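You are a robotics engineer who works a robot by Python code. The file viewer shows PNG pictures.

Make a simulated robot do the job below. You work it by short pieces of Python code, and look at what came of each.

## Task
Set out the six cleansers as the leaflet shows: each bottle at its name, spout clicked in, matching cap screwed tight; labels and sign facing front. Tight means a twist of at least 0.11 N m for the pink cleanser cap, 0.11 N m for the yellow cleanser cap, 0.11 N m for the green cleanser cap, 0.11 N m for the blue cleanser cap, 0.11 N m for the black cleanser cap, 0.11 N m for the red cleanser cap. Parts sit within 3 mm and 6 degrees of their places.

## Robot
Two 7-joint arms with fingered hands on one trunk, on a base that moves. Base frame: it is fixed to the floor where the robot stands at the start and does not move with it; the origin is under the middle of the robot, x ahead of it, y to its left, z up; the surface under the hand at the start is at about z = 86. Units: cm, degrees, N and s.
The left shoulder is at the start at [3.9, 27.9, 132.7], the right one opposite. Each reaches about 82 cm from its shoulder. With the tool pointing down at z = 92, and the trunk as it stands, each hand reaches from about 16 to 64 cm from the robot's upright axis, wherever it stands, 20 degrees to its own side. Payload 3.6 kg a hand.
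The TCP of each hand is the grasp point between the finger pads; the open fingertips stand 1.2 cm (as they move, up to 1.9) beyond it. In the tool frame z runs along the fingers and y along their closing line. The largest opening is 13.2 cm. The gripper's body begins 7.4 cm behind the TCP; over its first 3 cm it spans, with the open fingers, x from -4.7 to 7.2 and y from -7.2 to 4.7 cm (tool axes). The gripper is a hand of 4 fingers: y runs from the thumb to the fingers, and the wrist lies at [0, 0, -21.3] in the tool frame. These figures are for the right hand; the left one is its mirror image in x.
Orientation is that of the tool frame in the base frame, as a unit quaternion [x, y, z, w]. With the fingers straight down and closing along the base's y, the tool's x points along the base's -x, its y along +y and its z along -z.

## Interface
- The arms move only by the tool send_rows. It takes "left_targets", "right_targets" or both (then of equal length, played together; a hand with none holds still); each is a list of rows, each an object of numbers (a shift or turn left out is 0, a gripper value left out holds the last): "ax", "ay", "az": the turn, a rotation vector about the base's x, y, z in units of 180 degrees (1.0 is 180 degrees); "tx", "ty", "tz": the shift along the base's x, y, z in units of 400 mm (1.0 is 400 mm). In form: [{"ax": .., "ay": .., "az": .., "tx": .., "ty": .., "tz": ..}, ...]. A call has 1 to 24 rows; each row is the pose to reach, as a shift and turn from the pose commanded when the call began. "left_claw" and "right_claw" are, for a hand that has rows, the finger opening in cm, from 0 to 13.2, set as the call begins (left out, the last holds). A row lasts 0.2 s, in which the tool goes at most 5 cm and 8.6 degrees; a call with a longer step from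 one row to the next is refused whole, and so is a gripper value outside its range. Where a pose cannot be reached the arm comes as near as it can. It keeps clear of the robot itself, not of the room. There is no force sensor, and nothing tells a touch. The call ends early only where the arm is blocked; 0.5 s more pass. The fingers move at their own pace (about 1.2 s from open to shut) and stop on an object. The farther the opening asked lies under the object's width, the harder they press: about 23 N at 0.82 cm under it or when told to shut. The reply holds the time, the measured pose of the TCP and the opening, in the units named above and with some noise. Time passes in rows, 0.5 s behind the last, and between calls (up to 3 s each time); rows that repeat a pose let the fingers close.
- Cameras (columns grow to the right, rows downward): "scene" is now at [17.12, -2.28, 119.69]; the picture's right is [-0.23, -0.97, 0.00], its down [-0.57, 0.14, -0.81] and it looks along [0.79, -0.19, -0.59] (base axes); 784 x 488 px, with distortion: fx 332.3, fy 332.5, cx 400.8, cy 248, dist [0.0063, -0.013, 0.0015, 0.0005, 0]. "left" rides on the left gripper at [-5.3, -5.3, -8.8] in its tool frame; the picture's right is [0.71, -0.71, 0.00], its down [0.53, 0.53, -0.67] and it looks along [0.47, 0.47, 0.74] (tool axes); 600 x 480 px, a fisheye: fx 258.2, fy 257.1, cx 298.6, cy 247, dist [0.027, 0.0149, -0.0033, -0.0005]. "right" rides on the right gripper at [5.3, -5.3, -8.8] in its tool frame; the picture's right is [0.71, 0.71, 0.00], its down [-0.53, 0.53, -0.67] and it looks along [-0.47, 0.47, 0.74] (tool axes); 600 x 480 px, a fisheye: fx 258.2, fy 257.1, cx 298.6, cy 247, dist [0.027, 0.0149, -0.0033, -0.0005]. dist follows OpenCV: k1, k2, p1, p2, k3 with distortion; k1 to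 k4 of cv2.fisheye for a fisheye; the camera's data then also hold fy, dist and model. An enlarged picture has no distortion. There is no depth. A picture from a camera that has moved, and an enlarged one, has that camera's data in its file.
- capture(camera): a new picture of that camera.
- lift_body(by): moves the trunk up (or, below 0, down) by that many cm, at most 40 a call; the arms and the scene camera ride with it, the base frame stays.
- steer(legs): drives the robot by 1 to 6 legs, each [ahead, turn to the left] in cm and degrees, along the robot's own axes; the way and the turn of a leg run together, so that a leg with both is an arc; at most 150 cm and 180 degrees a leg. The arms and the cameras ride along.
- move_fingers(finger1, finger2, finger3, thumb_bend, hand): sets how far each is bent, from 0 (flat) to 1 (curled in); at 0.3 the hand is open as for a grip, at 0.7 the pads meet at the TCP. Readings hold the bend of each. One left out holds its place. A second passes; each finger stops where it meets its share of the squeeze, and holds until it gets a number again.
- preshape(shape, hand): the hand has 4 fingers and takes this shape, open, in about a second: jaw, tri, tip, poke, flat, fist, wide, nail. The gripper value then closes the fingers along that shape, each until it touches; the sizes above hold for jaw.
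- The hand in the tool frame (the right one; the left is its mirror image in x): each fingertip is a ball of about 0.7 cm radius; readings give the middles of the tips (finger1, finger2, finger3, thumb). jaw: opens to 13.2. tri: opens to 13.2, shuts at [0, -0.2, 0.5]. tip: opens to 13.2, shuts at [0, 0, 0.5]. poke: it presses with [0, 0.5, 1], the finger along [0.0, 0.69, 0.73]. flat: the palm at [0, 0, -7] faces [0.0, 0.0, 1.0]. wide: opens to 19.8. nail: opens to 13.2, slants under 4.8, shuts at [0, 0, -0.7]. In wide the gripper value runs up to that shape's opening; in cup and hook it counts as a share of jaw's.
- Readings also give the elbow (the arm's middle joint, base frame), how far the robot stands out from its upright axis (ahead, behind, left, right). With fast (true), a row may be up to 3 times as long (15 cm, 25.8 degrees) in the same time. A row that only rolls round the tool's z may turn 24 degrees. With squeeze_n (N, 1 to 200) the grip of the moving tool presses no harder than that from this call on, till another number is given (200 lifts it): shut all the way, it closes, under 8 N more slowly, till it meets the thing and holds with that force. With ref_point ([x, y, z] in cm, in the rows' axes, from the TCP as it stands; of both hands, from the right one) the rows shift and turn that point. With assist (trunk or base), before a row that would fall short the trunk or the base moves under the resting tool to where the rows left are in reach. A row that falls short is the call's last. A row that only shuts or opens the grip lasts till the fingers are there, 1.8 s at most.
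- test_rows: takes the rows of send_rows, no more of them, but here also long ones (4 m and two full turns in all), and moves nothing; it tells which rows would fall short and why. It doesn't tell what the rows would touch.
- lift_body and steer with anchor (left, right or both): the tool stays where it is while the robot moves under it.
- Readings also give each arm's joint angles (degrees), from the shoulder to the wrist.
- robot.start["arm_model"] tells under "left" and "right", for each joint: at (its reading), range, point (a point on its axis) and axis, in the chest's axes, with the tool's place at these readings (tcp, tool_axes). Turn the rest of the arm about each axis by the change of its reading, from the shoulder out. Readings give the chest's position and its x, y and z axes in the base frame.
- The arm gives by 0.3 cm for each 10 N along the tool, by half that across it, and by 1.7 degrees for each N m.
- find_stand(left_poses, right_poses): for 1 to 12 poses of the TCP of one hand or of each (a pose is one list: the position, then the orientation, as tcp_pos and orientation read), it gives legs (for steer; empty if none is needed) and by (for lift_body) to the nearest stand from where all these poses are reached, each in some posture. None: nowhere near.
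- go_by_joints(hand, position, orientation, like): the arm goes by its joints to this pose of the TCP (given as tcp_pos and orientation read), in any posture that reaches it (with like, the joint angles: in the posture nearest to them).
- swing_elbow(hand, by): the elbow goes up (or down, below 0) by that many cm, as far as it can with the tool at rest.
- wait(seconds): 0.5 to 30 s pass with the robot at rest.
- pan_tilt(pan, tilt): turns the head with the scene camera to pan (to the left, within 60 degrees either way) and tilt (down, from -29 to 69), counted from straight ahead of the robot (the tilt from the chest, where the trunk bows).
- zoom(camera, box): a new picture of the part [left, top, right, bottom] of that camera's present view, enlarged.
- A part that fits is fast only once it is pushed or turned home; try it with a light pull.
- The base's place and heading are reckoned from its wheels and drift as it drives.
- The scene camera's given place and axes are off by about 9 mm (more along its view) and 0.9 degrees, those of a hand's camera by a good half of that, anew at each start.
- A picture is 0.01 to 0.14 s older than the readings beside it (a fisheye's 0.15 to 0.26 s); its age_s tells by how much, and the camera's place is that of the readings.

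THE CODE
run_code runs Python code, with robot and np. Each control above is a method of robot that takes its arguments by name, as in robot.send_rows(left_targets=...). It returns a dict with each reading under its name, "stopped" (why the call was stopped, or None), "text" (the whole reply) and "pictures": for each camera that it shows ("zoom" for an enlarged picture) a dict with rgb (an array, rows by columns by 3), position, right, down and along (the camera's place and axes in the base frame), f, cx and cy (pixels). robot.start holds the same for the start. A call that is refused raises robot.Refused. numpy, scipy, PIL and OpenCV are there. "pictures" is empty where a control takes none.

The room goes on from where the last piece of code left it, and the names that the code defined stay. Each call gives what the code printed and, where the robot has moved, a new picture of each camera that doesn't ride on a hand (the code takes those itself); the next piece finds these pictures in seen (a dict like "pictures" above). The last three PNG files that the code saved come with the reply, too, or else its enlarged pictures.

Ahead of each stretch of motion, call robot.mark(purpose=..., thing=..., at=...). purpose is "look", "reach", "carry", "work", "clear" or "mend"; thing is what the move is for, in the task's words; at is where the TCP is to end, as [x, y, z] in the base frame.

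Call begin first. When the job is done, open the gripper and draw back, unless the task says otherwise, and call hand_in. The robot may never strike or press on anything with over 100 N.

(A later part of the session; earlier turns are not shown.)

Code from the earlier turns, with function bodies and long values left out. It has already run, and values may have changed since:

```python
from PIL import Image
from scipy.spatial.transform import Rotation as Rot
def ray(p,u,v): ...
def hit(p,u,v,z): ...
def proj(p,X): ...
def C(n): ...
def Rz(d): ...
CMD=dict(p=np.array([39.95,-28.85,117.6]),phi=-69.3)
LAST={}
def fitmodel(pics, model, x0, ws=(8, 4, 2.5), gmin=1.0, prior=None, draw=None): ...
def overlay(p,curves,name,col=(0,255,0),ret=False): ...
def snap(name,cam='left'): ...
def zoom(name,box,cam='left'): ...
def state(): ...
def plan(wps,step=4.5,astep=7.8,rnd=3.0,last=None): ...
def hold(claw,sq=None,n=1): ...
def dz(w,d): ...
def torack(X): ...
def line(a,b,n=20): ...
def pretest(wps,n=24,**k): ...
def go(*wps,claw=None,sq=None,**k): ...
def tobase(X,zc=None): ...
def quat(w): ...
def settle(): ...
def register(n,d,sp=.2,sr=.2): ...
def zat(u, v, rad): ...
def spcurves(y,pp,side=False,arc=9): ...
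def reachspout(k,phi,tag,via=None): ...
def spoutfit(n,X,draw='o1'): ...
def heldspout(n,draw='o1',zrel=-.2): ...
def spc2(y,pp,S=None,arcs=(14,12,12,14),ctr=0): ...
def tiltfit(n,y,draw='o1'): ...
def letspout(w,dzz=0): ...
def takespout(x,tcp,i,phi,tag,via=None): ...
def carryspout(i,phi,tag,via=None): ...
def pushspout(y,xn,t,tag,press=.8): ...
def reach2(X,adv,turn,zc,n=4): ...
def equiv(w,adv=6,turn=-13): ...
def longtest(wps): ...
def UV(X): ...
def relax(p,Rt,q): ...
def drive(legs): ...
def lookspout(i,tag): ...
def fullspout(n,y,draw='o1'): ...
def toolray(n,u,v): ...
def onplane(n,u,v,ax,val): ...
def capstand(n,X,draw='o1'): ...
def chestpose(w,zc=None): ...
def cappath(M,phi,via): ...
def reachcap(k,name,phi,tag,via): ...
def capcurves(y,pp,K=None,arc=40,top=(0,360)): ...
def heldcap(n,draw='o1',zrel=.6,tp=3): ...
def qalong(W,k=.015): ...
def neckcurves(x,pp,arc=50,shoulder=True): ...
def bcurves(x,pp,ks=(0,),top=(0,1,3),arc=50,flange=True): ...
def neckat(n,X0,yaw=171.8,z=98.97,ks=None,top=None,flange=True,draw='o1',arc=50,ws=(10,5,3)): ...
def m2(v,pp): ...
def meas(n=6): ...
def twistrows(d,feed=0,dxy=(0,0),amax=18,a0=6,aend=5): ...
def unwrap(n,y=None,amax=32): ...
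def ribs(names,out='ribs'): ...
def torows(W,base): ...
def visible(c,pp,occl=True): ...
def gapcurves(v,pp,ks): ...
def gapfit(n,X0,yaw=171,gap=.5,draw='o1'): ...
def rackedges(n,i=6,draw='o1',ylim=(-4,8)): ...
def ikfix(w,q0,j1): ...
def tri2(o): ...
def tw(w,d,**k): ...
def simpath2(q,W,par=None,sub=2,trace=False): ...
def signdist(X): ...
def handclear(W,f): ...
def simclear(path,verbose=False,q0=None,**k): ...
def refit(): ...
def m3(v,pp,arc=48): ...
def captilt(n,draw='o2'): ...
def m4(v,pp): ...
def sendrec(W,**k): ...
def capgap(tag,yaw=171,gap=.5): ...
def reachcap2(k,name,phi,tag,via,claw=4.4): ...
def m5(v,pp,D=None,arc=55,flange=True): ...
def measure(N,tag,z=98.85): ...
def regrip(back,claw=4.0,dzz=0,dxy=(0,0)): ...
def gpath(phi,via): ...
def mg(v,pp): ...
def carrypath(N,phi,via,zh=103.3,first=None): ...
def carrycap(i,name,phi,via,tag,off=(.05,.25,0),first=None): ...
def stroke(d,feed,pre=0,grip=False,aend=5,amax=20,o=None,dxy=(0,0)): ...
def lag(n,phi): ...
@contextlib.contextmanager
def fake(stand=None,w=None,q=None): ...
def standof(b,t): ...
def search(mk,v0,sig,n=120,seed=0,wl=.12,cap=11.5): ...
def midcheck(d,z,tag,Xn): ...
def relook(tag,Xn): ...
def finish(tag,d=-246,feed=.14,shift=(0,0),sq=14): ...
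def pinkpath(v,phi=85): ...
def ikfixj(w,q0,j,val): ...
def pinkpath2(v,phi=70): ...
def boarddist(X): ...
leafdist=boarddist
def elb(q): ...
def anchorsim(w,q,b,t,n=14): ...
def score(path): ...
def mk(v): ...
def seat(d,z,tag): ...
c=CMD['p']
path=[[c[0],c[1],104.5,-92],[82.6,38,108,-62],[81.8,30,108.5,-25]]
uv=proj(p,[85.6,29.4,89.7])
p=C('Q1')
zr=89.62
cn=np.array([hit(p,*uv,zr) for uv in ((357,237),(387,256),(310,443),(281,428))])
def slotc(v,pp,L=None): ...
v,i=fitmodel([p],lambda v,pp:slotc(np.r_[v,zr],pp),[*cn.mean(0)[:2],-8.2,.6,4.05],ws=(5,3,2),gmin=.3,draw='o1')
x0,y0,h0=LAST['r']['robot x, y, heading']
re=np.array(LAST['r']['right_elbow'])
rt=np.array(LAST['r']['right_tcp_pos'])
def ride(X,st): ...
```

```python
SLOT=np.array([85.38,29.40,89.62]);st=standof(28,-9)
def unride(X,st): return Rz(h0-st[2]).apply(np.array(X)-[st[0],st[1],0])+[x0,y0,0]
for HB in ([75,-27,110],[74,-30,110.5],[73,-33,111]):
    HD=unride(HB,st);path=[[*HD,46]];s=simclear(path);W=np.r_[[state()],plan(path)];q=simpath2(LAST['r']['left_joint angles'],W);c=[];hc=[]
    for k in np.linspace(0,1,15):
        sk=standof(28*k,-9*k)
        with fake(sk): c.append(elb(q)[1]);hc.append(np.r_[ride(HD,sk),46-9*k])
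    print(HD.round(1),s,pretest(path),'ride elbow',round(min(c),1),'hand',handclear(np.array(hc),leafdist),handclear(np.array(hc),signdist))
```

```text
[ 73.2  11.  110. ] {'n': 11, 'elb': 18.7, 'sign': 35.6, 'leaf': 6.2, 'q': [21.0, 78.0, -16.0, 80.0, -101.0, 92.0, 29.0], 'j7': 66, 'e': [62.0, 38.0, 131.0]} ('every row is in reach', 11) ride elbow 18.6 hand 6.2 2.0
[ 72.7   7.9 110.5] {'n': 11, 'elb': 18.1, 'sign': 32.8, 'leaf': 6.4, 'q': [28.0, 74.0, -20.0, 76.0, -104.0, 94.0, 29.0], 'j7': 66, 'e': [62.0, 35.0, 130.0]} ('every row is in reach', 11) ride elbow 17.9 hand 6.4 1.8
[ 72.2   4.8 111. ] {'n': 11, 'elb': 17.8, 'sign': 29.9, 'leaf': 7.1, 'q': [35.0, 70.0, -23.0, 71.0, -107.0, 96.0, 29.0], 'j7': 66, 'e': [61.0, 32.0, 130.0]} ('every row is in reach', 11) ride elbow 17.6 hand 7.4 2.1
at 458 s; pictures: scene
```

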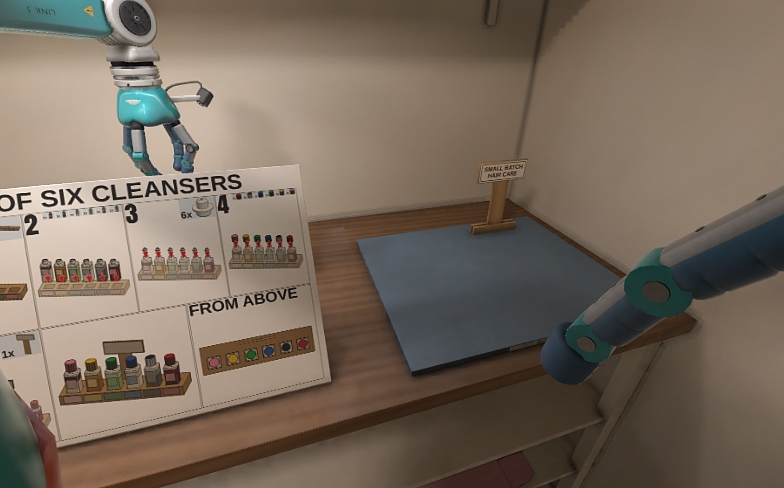

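```python
robot.mark(purpose='reach',thing='sign',at=[72.3,-35.2,102.6])
HD=unride([72.5,-34.8,110.5],st);path=[[77,15,110,5],[*HD,46]];s=simclear(path);print(HD,s,pretest(path));assert s['leaf']>6 and s['elb']>14
go(*path,claw=3.6);drive([[28,-9]]);CUR=8;snap('Q2');print(state())
```

```text
[ 71.97   2.95 110.5 ] {'n': 11, 'elb': 17.3, 'sign': 28.0, 'leaf': 7.6, 'q': [39.0, 67.0, -25.0, 68.0, -109.0, 96.0, 29.0], 'j7': 65, 'e': [61.0, 30.0, 130.0]} ('every row is in reach', 11)
t 460.6 stop None cmd [ 71.97   2.95 110.5   46.     0.     0.  ] err [-0.12 -0.1  -0.14] rot [ 0.56 -0.14  0.16] w 3.56 
   q [36.3, 63.2, -16.1, 67.8, -115.8, 101.2, 27.3] elb [60.07, 28.76, 127.94] clr 16.0
steer: None [9.12, 4.33, -83.2]
t 463.6 stop None cmd [ 71.86 -35.5  110.5   36.25   0.     0.  ] err [-0.02 -0.13 -0.03] rot [0.62 0.32 0.  ] w 3.56 
   q [36.4, 63.2, -16.0, 67.5, -115.6, 101.3, 27.0] elb [64.66, -8.02, 127.66] clr 25.2
axis UV [8.34 5.66 0.  ] -74.2 right elbow UV [ -2.55 -26.22 157.44]
[ 71.86 -35.5  110.5   36.25   0.     0.  ]
at 464 s; pictures: scene, Q2.png
```

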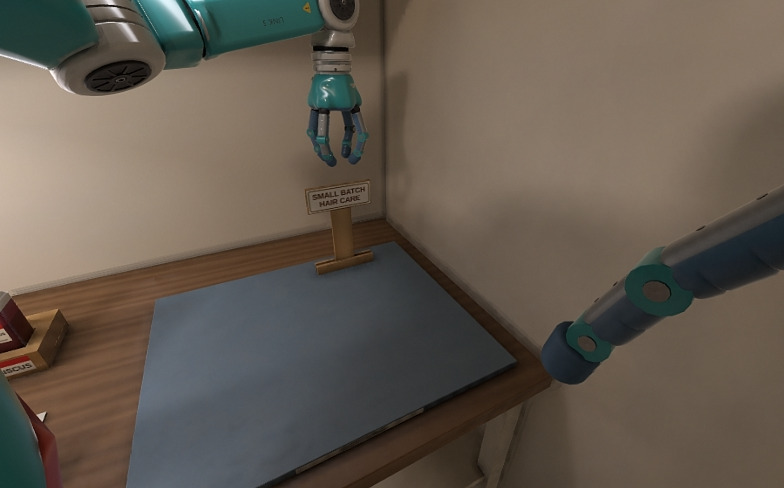

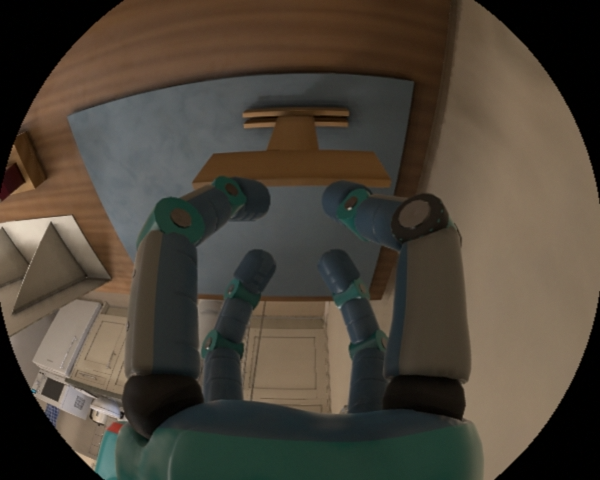

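```python
zoom('Q3',[180,50,410,280]);zoom('Q4',[235,80,355,200]);zoom('Q5',[290,165,390,290],cam='scene')
```

```text
at 464 s; pictures: Q3.png, Q4.png, Q5.png
```

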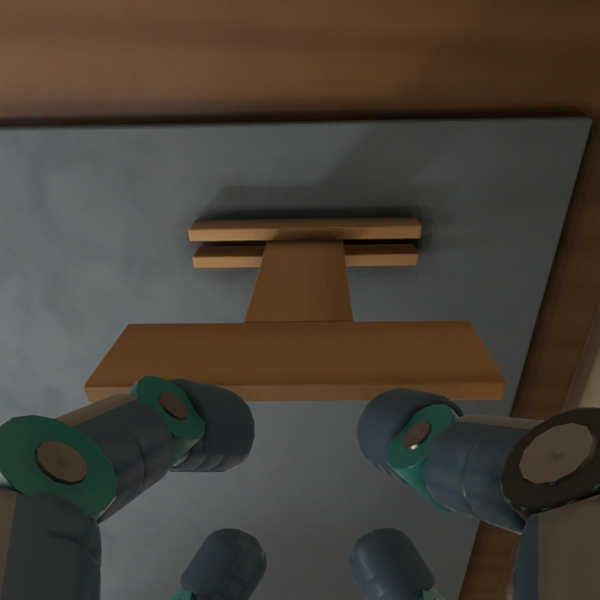

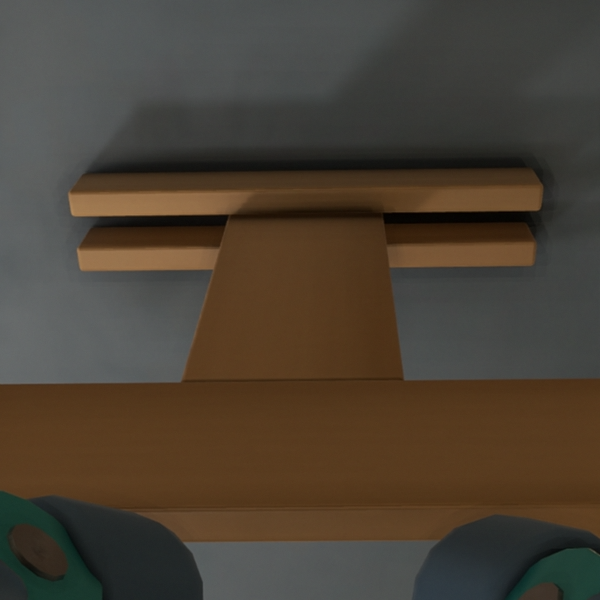

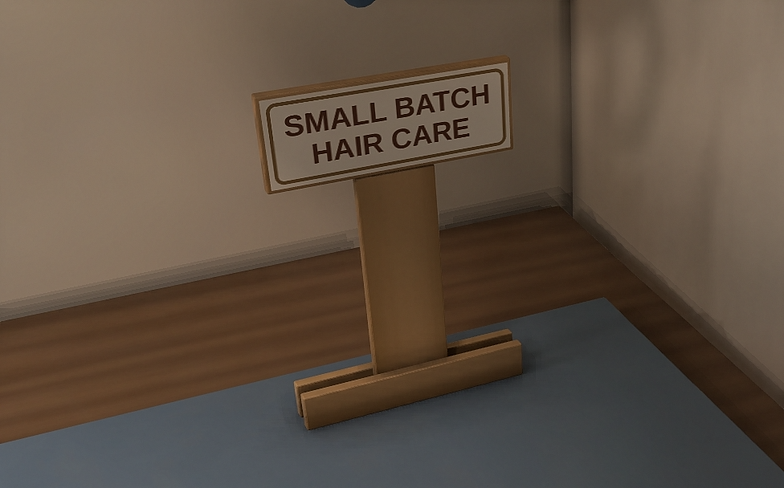

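```python
SG=dict(W=12.1,H=4.5,T=.58,Wp=3.95,L=17.75)
def signR(x): return (Rot.from_rotvec(np.radians([x[4],x[5],0]))*Rz(x[3])).as_matrix()
def signback(x,D=None,top=((-.95,.95),),post=(5.2,15.0),bottom=False,front=((-.2,.2),),sides_=True,panelbot=((-.95,-.4),(.4,.95))):
    D=D or SG;w,h,t,wp=D['W']/2,D['H'],D['T']/2,D['Wp']/2;cs=[]
    for a,b in top: cs.append(line(np.array([t,a*w,0]),np.array([t,b*w,0]),20))
    for a,b in front: cs.append(line(np.array([-t,a*w,0]),np.array([-t,b*w,0]),14))
    for a,b in panelbot: cs.append(line(np.array([t,a*w,-h]),np.array([t,b*w,-h]),16))
    for sg in (1,-1):
        if sides_: cs.append(line(np.array([t,sg*w,-.3]),np.array([t,sg*w,-h+.3]),16))
        cs.append(line(np.array([t,sg*wp,-post[0]]),np.array([t,sg*wp,-post[1]]),24))
    if bottom: cs.append(line(np.array([t,-wp+.2,-D['L']]),np.array([t,wp-.2,-D['L']]),24))
    R=signR(x);return [c@R.T+x[:3] for c in cs]
def signfront(x,D=None,post=(5.2,15.0)):
    D=D or SG;w,h,t,wp=D['W']/2,D['H'],D['T']/2,D['Wp']/2
    cs=[line(np.array([t,-w+.3,0]),np.array([t,w-.3,0]),24),line(np.array([-t,-w+.3,-h]),np.array([-t,-wp-.3,-h]),12),line(np.array([-t,wp+.8,-h]),np.array([-t,w-.3,-h]),12),line(np.array([-t,-w,-.3]),np.array([-t,-w,-h+.3]),12),line(np.array([t,w,-.3]),np.array([t,w,-h+.3]),12),line(np.array([-t,-wp,-post[0]]),np.array([-t,-wp,-post[1]]),20),line(np.array([t,wp,-post[0]]),np.array([t,wp,-post[1]]),20)]
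    R=signR(x);return [c@R.T+x[:3] for c in cs]
p3,p5=C('Q3'),C('Q5')
X0=hit(p3,295,392,104.85);print(X0,hit(p3,85,387,104.85),hit(p3,505,382,104.85))
def mm(v,pp):
    D=dict(W=v[6],H=v[7],T=v[8],Wp=v[9],L=17.75)
    if pp is p3: return signback(v[:6],D,top=((-.98,-.8),(-.2,.25),(.8,.98)),front=((-.98,-.85),(-.2,.25),(.8,.98)))
    return signfront(np.r_[v[:3]+v[10:13],v[3:6]],D)
v,i=fitmodel([p3,p5],mm,[*X0,-8.5,0,0,12.1,4.5,.58,3.95,0,0,0],ws=(10,5,3,2),gmin=.3,prior=[9,9,.05,9,9,9,9,9,9,9,.2,.2,.1],draw='o1');overlay(p5,mm(v,p5),'o2');print(v,i,p3['tcp'])
```

```text
[ 72.   -35.31 104.85] [ 73.09 -29.12 104.85] [ 71.4  -41.47 104.85]
[ 72.25 -35.31 105.35  -7.92  -0.48  -1.69  11.98   4.31   0.53   3.73  -0.01  -0.04  -0.8 ] 0.79 [ 71.83 -35.65 110.44]
at 464 s; pictures: o1.png, o2.png
```

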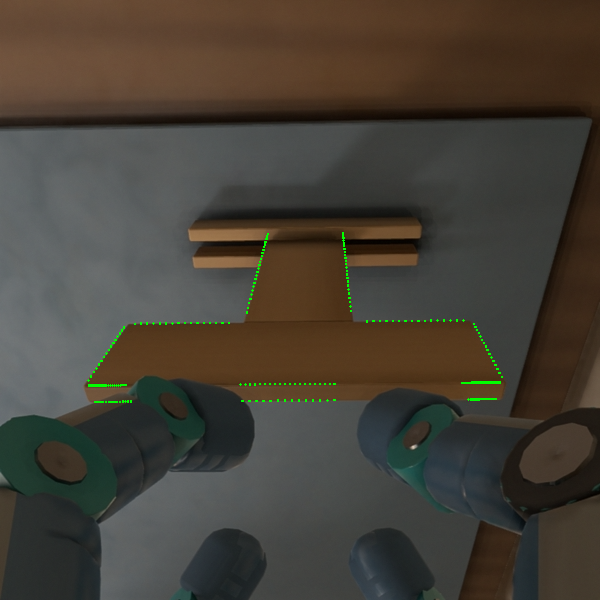

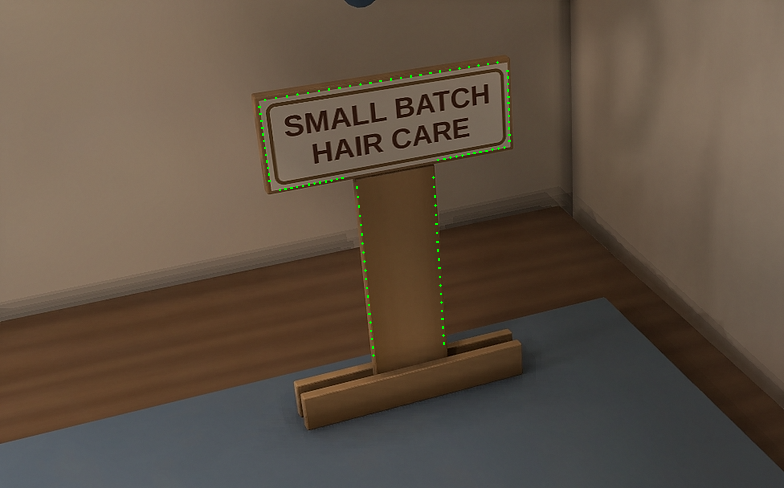

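```python
for zt in (104.9,105.05):
    def mm(v,pp):
        D=dict(W=v[5],H=v[6],T=v[7],Wp=v[8],L=17.75);return signback(np.r_[v[:2],zt,v[2:5]],D,top=((-.98,-.8),(-.2,.25),(.8,.98)),front=((-.98,-.85),(-.2,.25),(.8,.98)),post=(5.2,14.))
    v,i=fitmodel([p3],mm,[*hit(p3,295,392,zt)[:2],-7.9,0,0,12.35,4.7,.56,3.95],ws=(8,5,3,2),gmin=.3,draw='o1');print(zt,v,i)
    D=dict(W=v[5],H=v[6],T=v[7],Wp=v[8],L=17.75);xs=np.r_[v[:2],zt,v[2:5]]
overlay(p5,signfront(xs,D),'o2');overlay(C('Q4'),signback(xs,D),'o3')
```

```text
104.9 [ 72.01 -35.24  -7.92  -0.05   0.22  12.53   4.91   0.53   4.  ] 0.93
105.05 [ 72.09 -35.26  -7.92  -0.05   0.2   12.39   4.85   0.52   3.96] 0.94
at 464 s; pictures: o1.png, o2.png, o3.png
```

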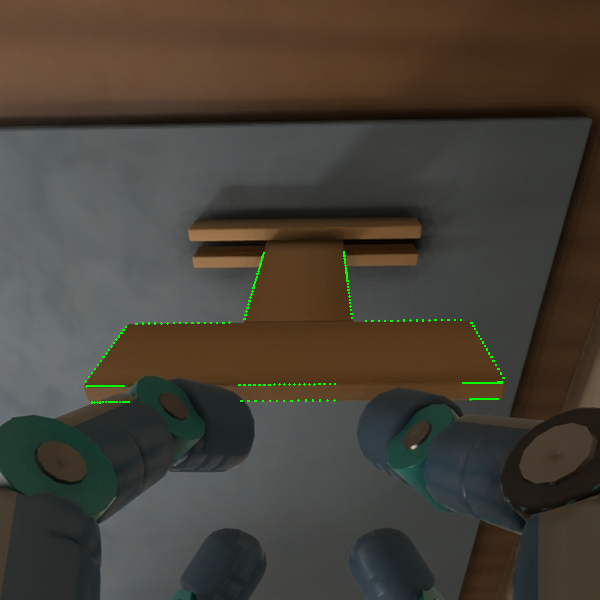

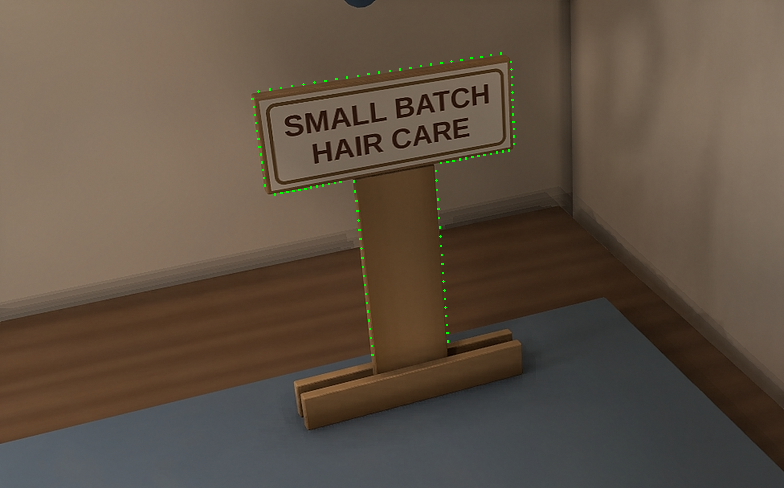

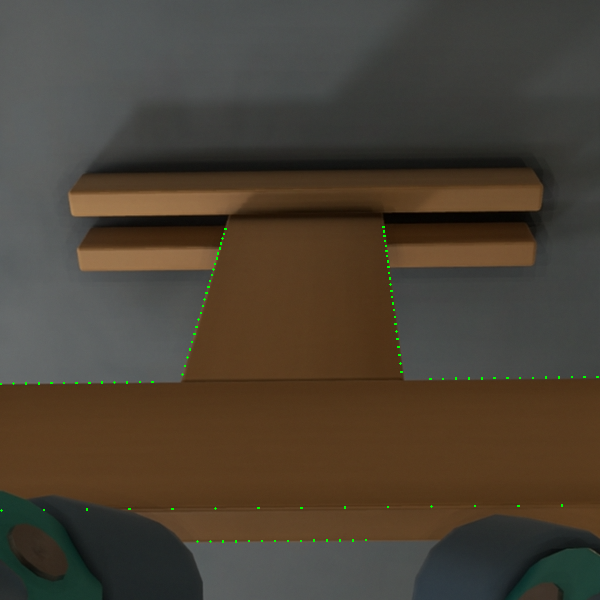

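```python
SG.update(W=12.42,H=4.86,T=.52,Wp=3.98,L=17.85)
tcp=p3['tcp'];w=state();w[:3]=np.array([72.07,-35.26,102.7])+.7*(CMD['p']-tcp);w[3]=37.1
go(dz(w,4.8),w,last=.2,rnd=1);settle();zoom('Q6',[215,75,375,290]);p=C('Q6');print(p['tcp']);overlay(p,signback(np.array([72.07,-35.26,105,-7.9,0,.2]),top=((-.5,.5),),front=((-.5,.5),)),'o1')
```

```text
t 465.8 stop None cmd [ 72.1  -35.16 102.74  37.1    0.     0.  ] err [ 0.14  0.22 -0.03] rot [ 0.76  0.26 -0.01] w 3.56 
   q [32.2, 59.1, -18.8, 62.5, -117.8, 92.0, 25.1] elb [63.71, -7.38, 125.05] clr 23.0
settled err [-0.05  0.04 -0.16] w 3.56
[ 72.12 -35.12 102.61]
at 466 s; pictures: scene, Q6.png, o1.png
```

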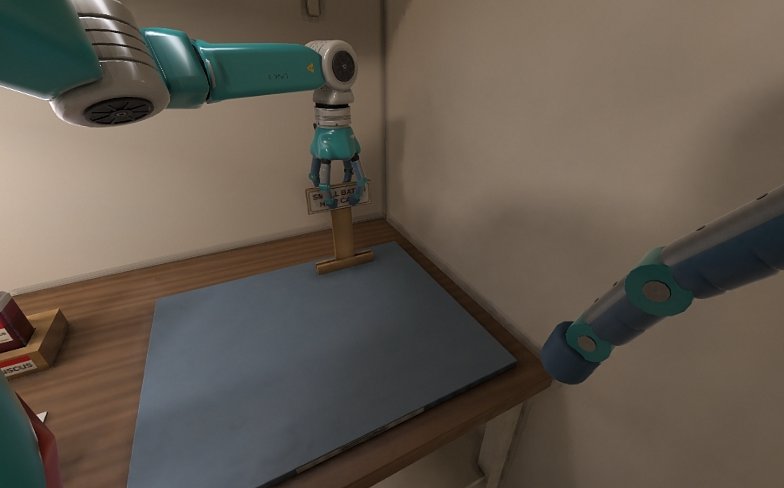

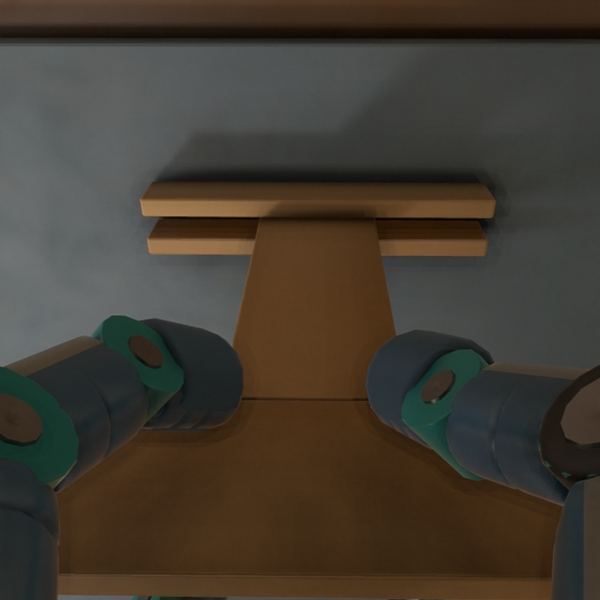

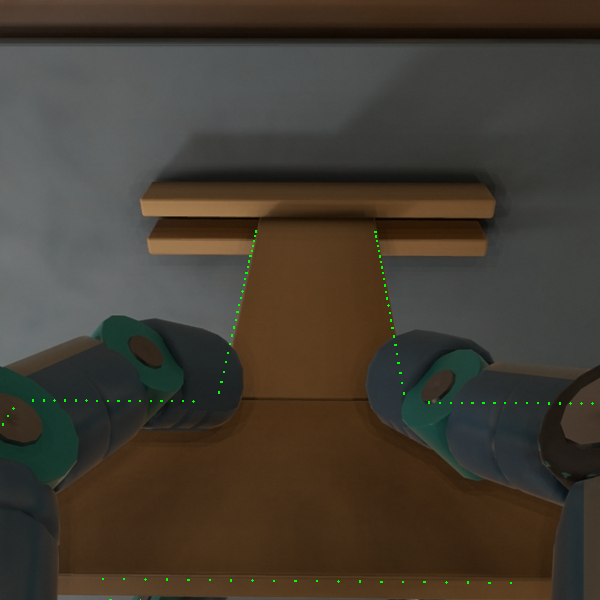

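```python
r=hold(0,12);print(r['left_fingertips']);settle();zoom('Q7',[215,75,375,300]);zoom('Q8',[290,165,390,290],cam='scene')
```

```text
t 467.8 stop None cmd [ 72.1  -35.16 102.74  37.1    0.     0.  ] err [-0.03  0.03 -0.19] rot [ 0.76  0.26 -0.01] w 0.93 
   q [32.4, 59.0, -18.9, 62.2, -117.9, 92.0, 25.0] elb [63.77, -7.51, 124.75] clr 23.0
[[-1.0, -0.02, 0.45], [-0.01, 1.07, 0.5], [1.0, 0.01, 0.55], [0.07, -1.01, 0.53]]
settled err [-0.05  0.04 -0.2 ] w 0.96
at 468 s; pictures: scene, Q7.png, Q8.png
```

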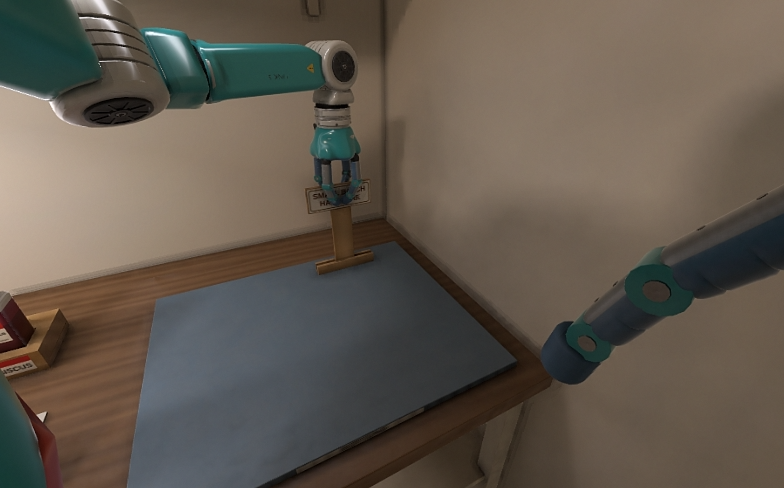

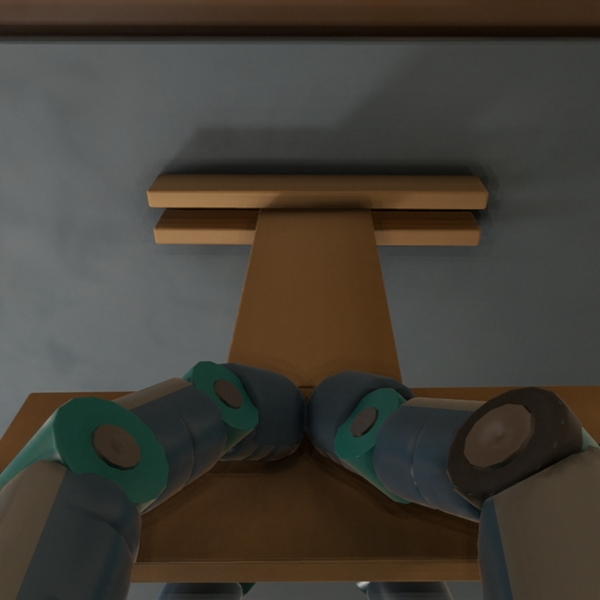

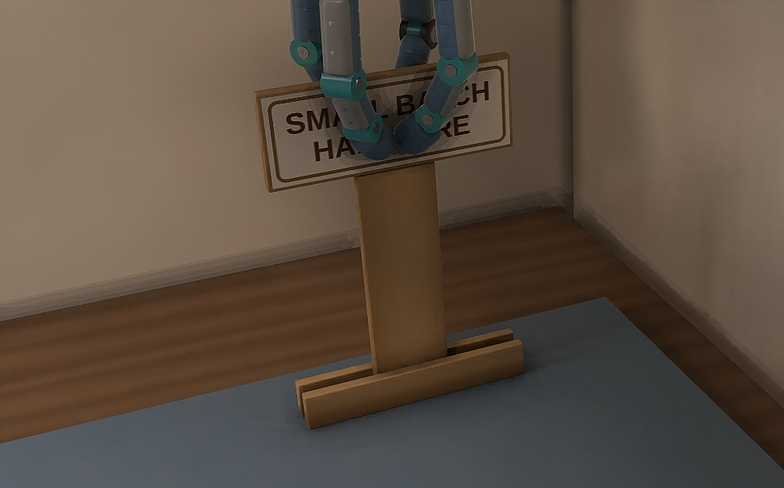

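```python
robot.mark(purpose='carry',thing='sign',at=[85.5,29.6,102.7])
go(dz(state(),5.5),step=2.2,last=.3);settle();zoom('Q9',[200,75,390,300]);zoom('Q10',[255,85,335,190]);zoom('Q11',[290,140,390,290],cam='scene')
```

```text
t 470.2 stop None cmd [ 72.1  -35.16 108.24  37.1    0.     0.  ] err [-0.02 -0.07 -0.18] rot [ 0.76  0.26 -0.01] w 0.96 
   q [34.8, 62.8, -17.8, 66.7, -115.0, 98.0, 27.5] elb [64.74, -7.75, 127.14] clr 24.6
settled err [-0.02 -0.06 -0.2 ] w 0.96
at 471 s; pictures: scene, Q9.png, Q10.png, Q11.png
```

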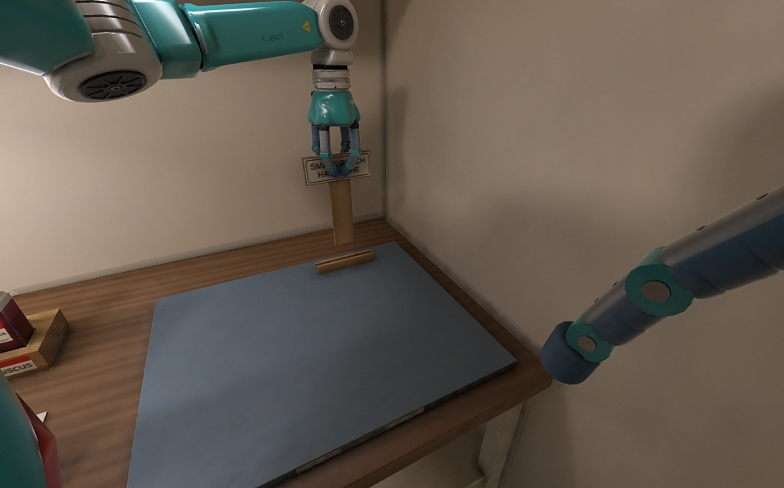

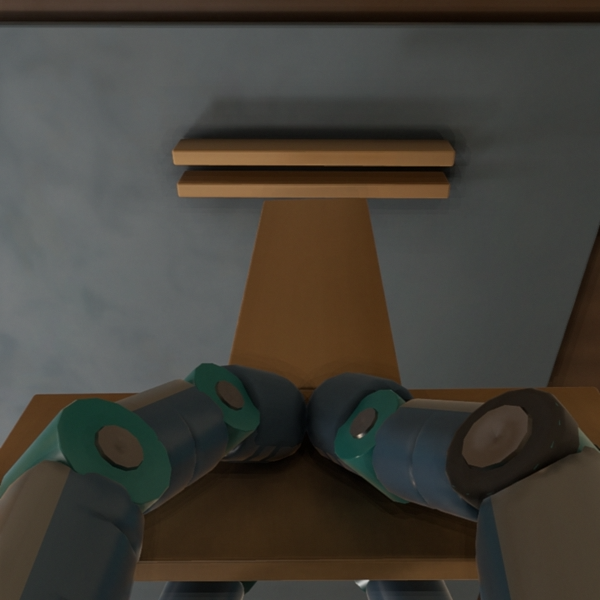

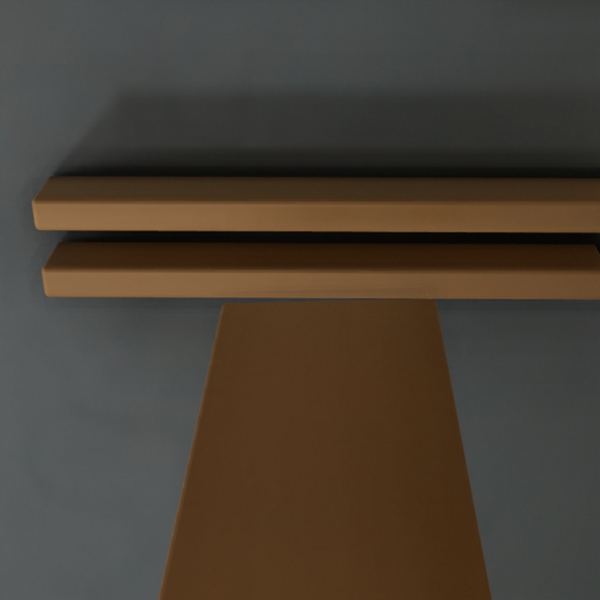

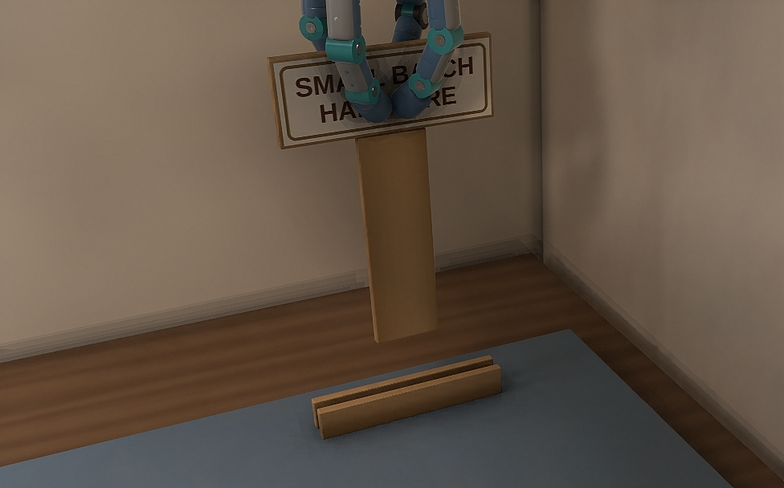

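```python
def heldcurves(x,pp,D=None,fine=False):
    D=D or SG
    if fine: return signback(x,D,top=(),front=(),panelbot=(),sides_=False,post=(9.5,D['L']-.4),bottom=True)
    cs=signback(x,D,top=((-.4,.4),),front=((-.4,.4),),panelbot=((-.97,-.84),(.42,.6),(-.62,-.42),(.88,.97)),sides_=False,post=(7,D['L']-.4),bottom=True)
    R=signR(x);t,w,h=D['T']/2,D['W']/2,D['H']
    return cs+[line(np.array([t,sg*w,-h+.2]),np.array([t,sg*w,-h+1.3]),10)@R.T+x[:3] for sg in (1,-1)]
def heldsign(n1,n2,x0,draw=True,freeL=False):
    pa,pb=C(n1),C(n2)
    def m(v,pp):
        D=dict(SG)
        if freeL: D['L']=v[6]
        return heldcurves(v[:6],pp,D,fine=pp is pb)
    v,i=fitmodel([pa,pb],m,list(x0)+([SG['L']] if freeL else []),ws=(12,6,3,2),gmin=.25,draw='o1');overlay(pb,m(v,pb),'o2')
    L=v[6] if freeL else SG['L'];B=v[:3]+signR(v)@[0,0,-L];print('sign',v,i,'rel',v[:3]-pa['tcp'],'bottom',B);return v,B,pa['tcp']
x0_=np.r_[C('Q9')['tcp']+[0,-.1,2.35],-7.9,0,.2]
v,B,tcp=heldsign('Q9','Q10',x0_,freeL=True);v,B,tcp=heldsign('Q9','Q10',x0_)
p=C('Q11');R=signR(v);overlay(p,signfront(v,post=(5.2,17.85))+[line(np.array([-.26,-2,-SG['L']]),np.array([-.26,2,-SG['L']]),10)@R.T+v[:3]],'o3')
```

```text
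sign [ 71.97 -35.47 110.5   -7.07   0.16  -0.02  18.18] 0.77 rel [-0.08 -0.18  2.43] bottom [ 71.97 -35.42  92.31]
sign [ 71.9  -35.47 110.45  -7.23   0.14  -0.47] 0.73 rel [-0.15 -0.18  2.38] bottom [ 72.05 -35.43  92.6 ]
at 471 s; pictures: o1.png, o2.png, o3.png
```

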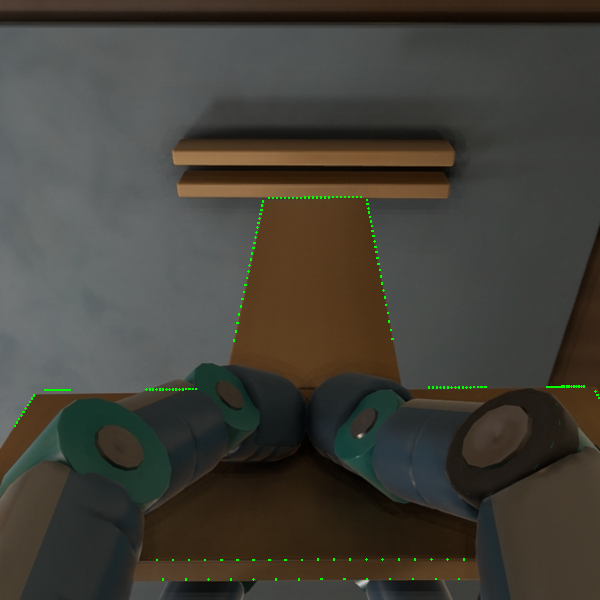

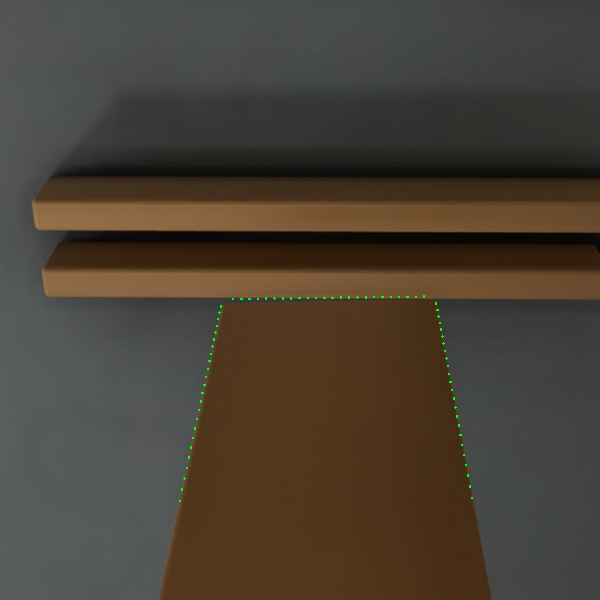

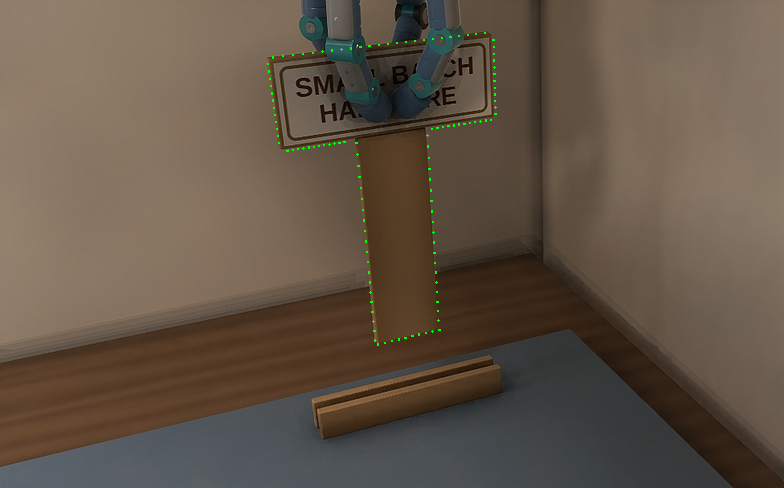

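```python
p=C('Q0')
for uv in ((124,205),(138,105),(172,12)): X=hit(p,*uv,86.1);print('wall foot',X.round(1),UV(X).round(1))
def onwall(p,u,v,uw=96.5):
    o=np.array(p['position']);d=hit(p,u,v,o[2]+(10 if v<60 else -10))-o;t=(uw-UV(o)[0])/(UV(o+d)[0]-UV(o)[0]);return o+d*t
p=C('P3')
for uv in ((492,25),(138,13)):
    o,d=ray(p,*uv);t=(96.5-UV(o)[0])/(UV(o+d)[0]-UV(o)[0]);print('bracket bottom',(o+d*t).round(1))
SLOT=np.array([85.45,29.55,89.65]);rel=B-tcp;T1=SLOT+[0,0,1.6]-rel
path=[[74.5,-27,108.8,36.9],[82,-2,109,36.5],[84.3,16,108.3,36.2],[T1[0],T1[1],T1[2]+1,36.1],[*T1,36.1]];print(T1,simclear(path),pretest(path))
for w in plan(path): print(w[:4].round(1),round(UV(w[:3]+[11.4,-1.7,0])[0],1),torack(w[:3])[:2].round(1) if 'torack' in globals() else '')
```

```text
wall foot [104.6  50.2  86.1] [95.4 65.9 86.1]
wall foot [102.2  33.3  86.1] [95.7 48.9 86.1]
wall foot [99.6 21.4 86.1] [95.  36.8 86.1]
bracket bottom [ 91.  -42.3 132. ]
bracket bottom [102.5  30.1 132. ]
[ 85.45  29.69 106.72] {'n': 17, 'elb': 16.0, 'sign': -0.7, 'leaf': 14.2, 'q': [-56.0, 49.0, 66.0, 63.0, -110.0, 91.0, -47.0], 'j7': 47, 'e': [57.0, 30.0, 129.0]} ('every row is in reach', 17)
[ 72.7 -33.2 108.4  37.1] 88.5 [  1.  -48.7]
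[ 73.8 -29.4 108.6  37. ] 89.0 [  1.6 -44.7]
[ 75.  -25.2 108.8  36.9] 89.6 [  2.2 -40.3]
[ 76.3 -20.9 108.8  36.8] 90.2 [  2.9 -35.9]
[ 77.6 -16.7 108.9  36.7] 90.8 [  3.5 -31.6]
[ 78.9 -12.4 108.9  36.7] 91.4 [  4.2 -27.2]
[ 80.1  -8.2 109.   36.6] 92.0 [  4.8 -22.8]
[ 81.4  -3.9 109.   36.5] 92.5 [  5.5 -18.4]
[ 82.3   0.4 108.9  36.5] 92.8 [  5.7 -14. ]
[ 82.9   4.8 108.7  36.4] 92.6 [ 5.7 -9.6]
[ 83.4   9.2 108.6  36.3] 92.5 [ 5.6 -5.1]
[ 84.   13.6 108.4  36.2] 92.4 [ 5.5 -0.7]
[ 84.5  18.  108.2  36.2] 92.1 [5.4 3.7]
[ 84.8  22.4 108.   36.2] 91.8 [5.1 8.2]
[ 85.2  26.4 107.9  36.1] 91.5 [ 4.9 12.1]
[ 85.4  29.  107.6  36.1] 91.3 [ 4.7 14.8]
[ 85.5  29.7 106.7  36.1] 91.3 [ 4.7 15.5]
at 471 s; pictures: scene
```

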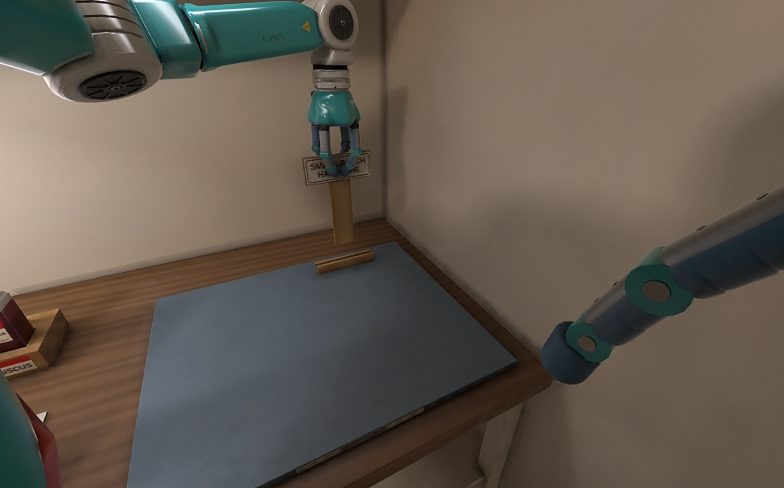

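```python
path=[[74.5,-27,108.8,36.9],[80.9,-1,108.8,36.5],[83.5,16,108.3,36.2],[T1[0],T1[1],T1[2]+1,36.1],[*T1,36.1]];print(simclear(path),pretest(path))
go(*path,last=.2,step=4.0);settle();snap('R0');zoom('R1',[200,75,390,300]);zoom('R2',[260,90,340,170])
```

```text
{'n': 17, 'elb': 15.8, 'sign': -0.7, 'leaf': 14.2, 'q': [-56.0, 49.0, 67.0, 63.0, -111.0, 91.0, -47.0], 'j7': 47, 'e': [57.0, 30.0, 128.0]} ('every row is in reach', 17)
t 475.2 stop None cmd [ 85.45  29.69 106.72  36.1    0.     0.  ] err [-0.23  0.05  0.01] rot [ 0.29  0.22 -0.1 ] w 0.95 
   q [-57.4, 48.8, 65.8, 63.1, -108.9, 90.3, -47.3] elb [56.6, 30.19, 129.0] clr 16.3
settled err [-0.26  0.05  0.  ] w 0.95
at 476 s; pictures: scene, R0.png, R1.png, R2.png
```

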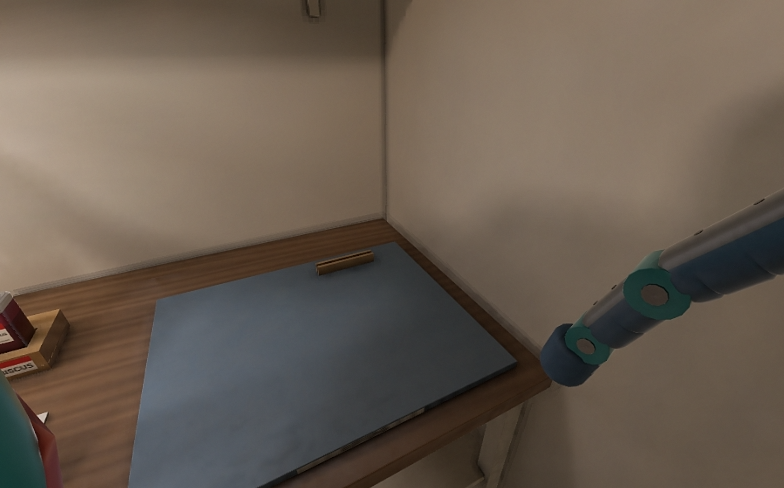

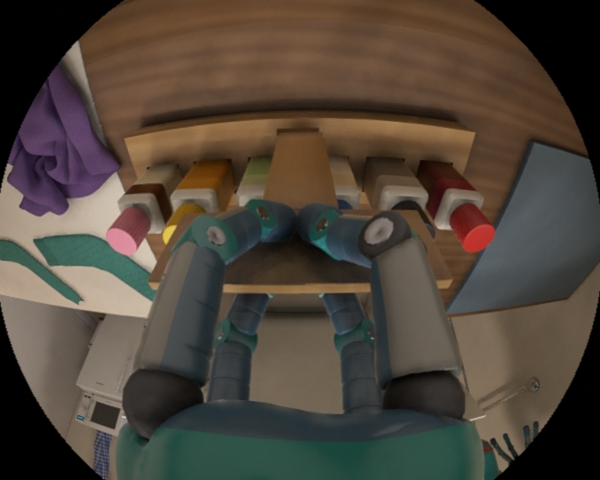

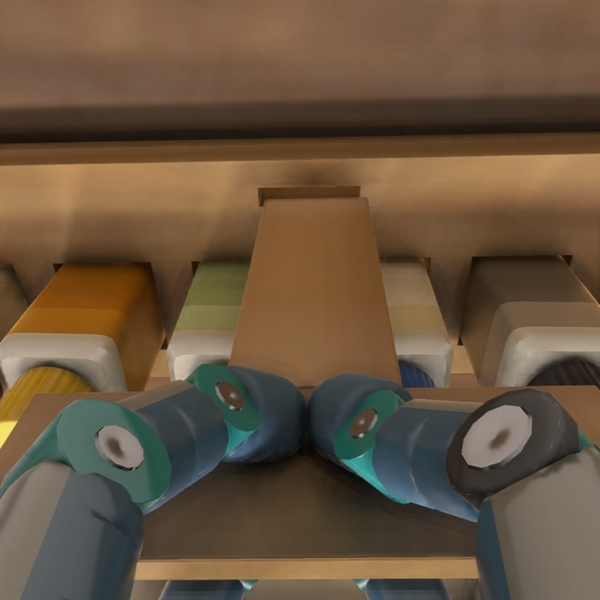

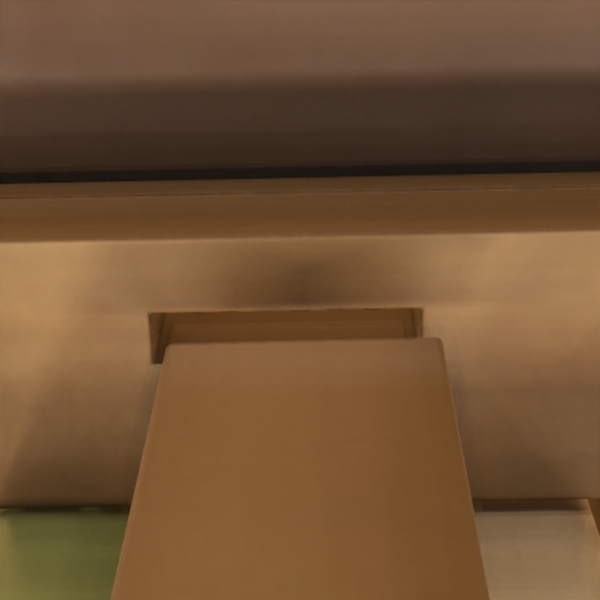

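```python
def slotfit(n,X0,draw='o3',z=None):
    p=C(n)
    def m(v,pp):
        X=np.array([v[0],v[1],v[3] if z is None else z]);R=Rz(v[2]).as_matrix();a,b=.335,2.09
        return [line(X+R@s,X+R@e,k) for s,e,k in (([a,-b+.1,0],[a,b-.1,0],40),([-.0,b,0],[a-.05,b,0],8),([.05,-b,0],[a-.05,-b,0],8))]
    v,i=fitmodel([p],m,[X0[0],X0[1],-8.15,X0[2]],ws=(8,4,2.5),gmin=.25,draw=draw,prior=[9,9,9,9]);print('slot',v,i);return v
p=C('R2');a=hit(p,148,313,89.65);b=hit(p,423,307,89.65);c=hit(p,151,363,89.65);print(a,b,np.linalg.norm(a-b),np.linalg.norm(a-c))
X0=(a+b)/2-Rz(-8.15).apply([.335,0,0]);s1=slotfit('R2',X0);s2=slotfit('R2',X0,z=89.65)
v,B,tcp=heldsign('R1','R2',np.r_[C('R1')['tcp']+[-.1,-.18,2.4],-8.2,0,0])
for zb in (B[2],B[2]-.15): a=hit(p,165,345,zb);b=hit(p,441,338,zb);print(zb,(a+b)/2-Rz(-8.15).apply([.26,0,0]),np.linalg.norm(a-b),np.degrees(np.arctan2(*(a-b)[1::-1]))-90)
```

```text
[85.76 31.78 89.65] [85.19 27.6  89.65] 4.214714442697799 0.7307081815589367
slot [85.22 29.72 -7.9  89.91] 1.0
slot [85.15 29.72 -7.9  89.65] 0.87
sign [ 85.16  29.55 109.13  -7.85  -0.36  -0.22] 0.75 rel [-0.08 -0.16  2.42] bottom [85.23 29.44 91.28]
91.28350850520528 [85.22 29.45 91.28] 4.008687552822373 -7.598580390868861
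91.13350850520527 [85.17 29.46 91.13] 4.033939952428077 -7.598580390869046
at 476 s; pictures: o3.png, o1.png, o2.png
```

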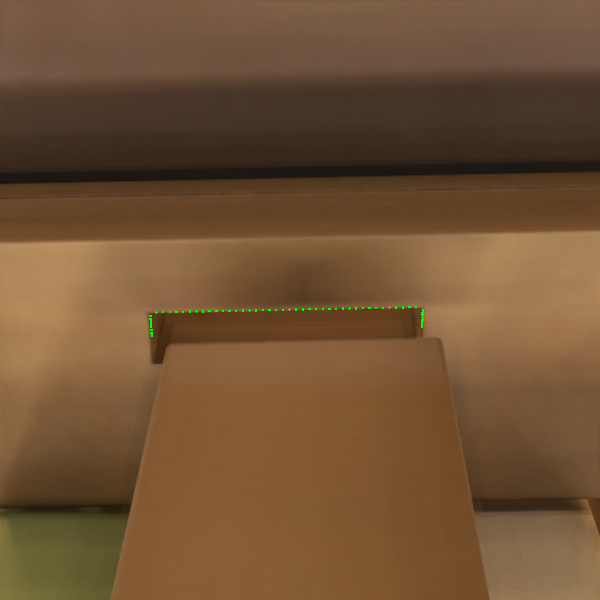

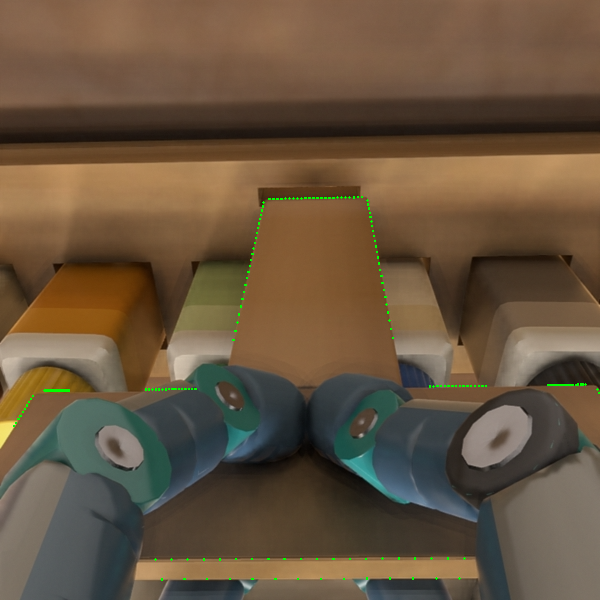

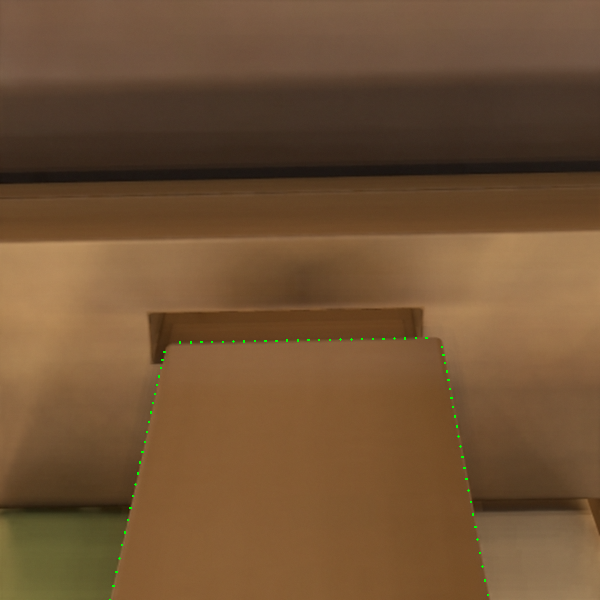

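```python
w=state();w[:3]+=[-.07,.27,-1.1];w[3]-=.15;go(w,last=.2,step=2);settle();zoom('R3',[200,75,390,300]);zoom('R4',[260,90,340,170])
v,B,tcp=heldsign('R3','R4',np.r_[C('R3')['tcp']+[-.08,-.16,2.42],-7.9,-.3,-.2]);s1=slotfit('R4',[85.17,29.72,89.75],z=89.75);Image.open('R4.png').save('R4.png')
```

```text
t 476.8 stop None cmd [ 85.38  29.96 105.62  35.95   0.     0.  ] err [-0.15 -0.06 -0.23] rot [0.4  0.25 0.16] w 0.96 
   q [-55.5, 48.1, 65.7, 62.0, -110.8, 89.9, -48.2] elb [56.47, 29.97, 127.96] clr 15.2
settled err [-0.14 -0.07 -0.21] w 0.96
sign [ 85.12  29.68 107.8   -7.98  -0.5   -0.5 ] 0.79 rel [-0.13 -0.13  2.36] bottom [85.28 29.53 89.95]
slot [85.17 29.78 -7.99 89.75] 0.98
at 477 s; pictures: scene, o2.png, o3.png, R4.png
```

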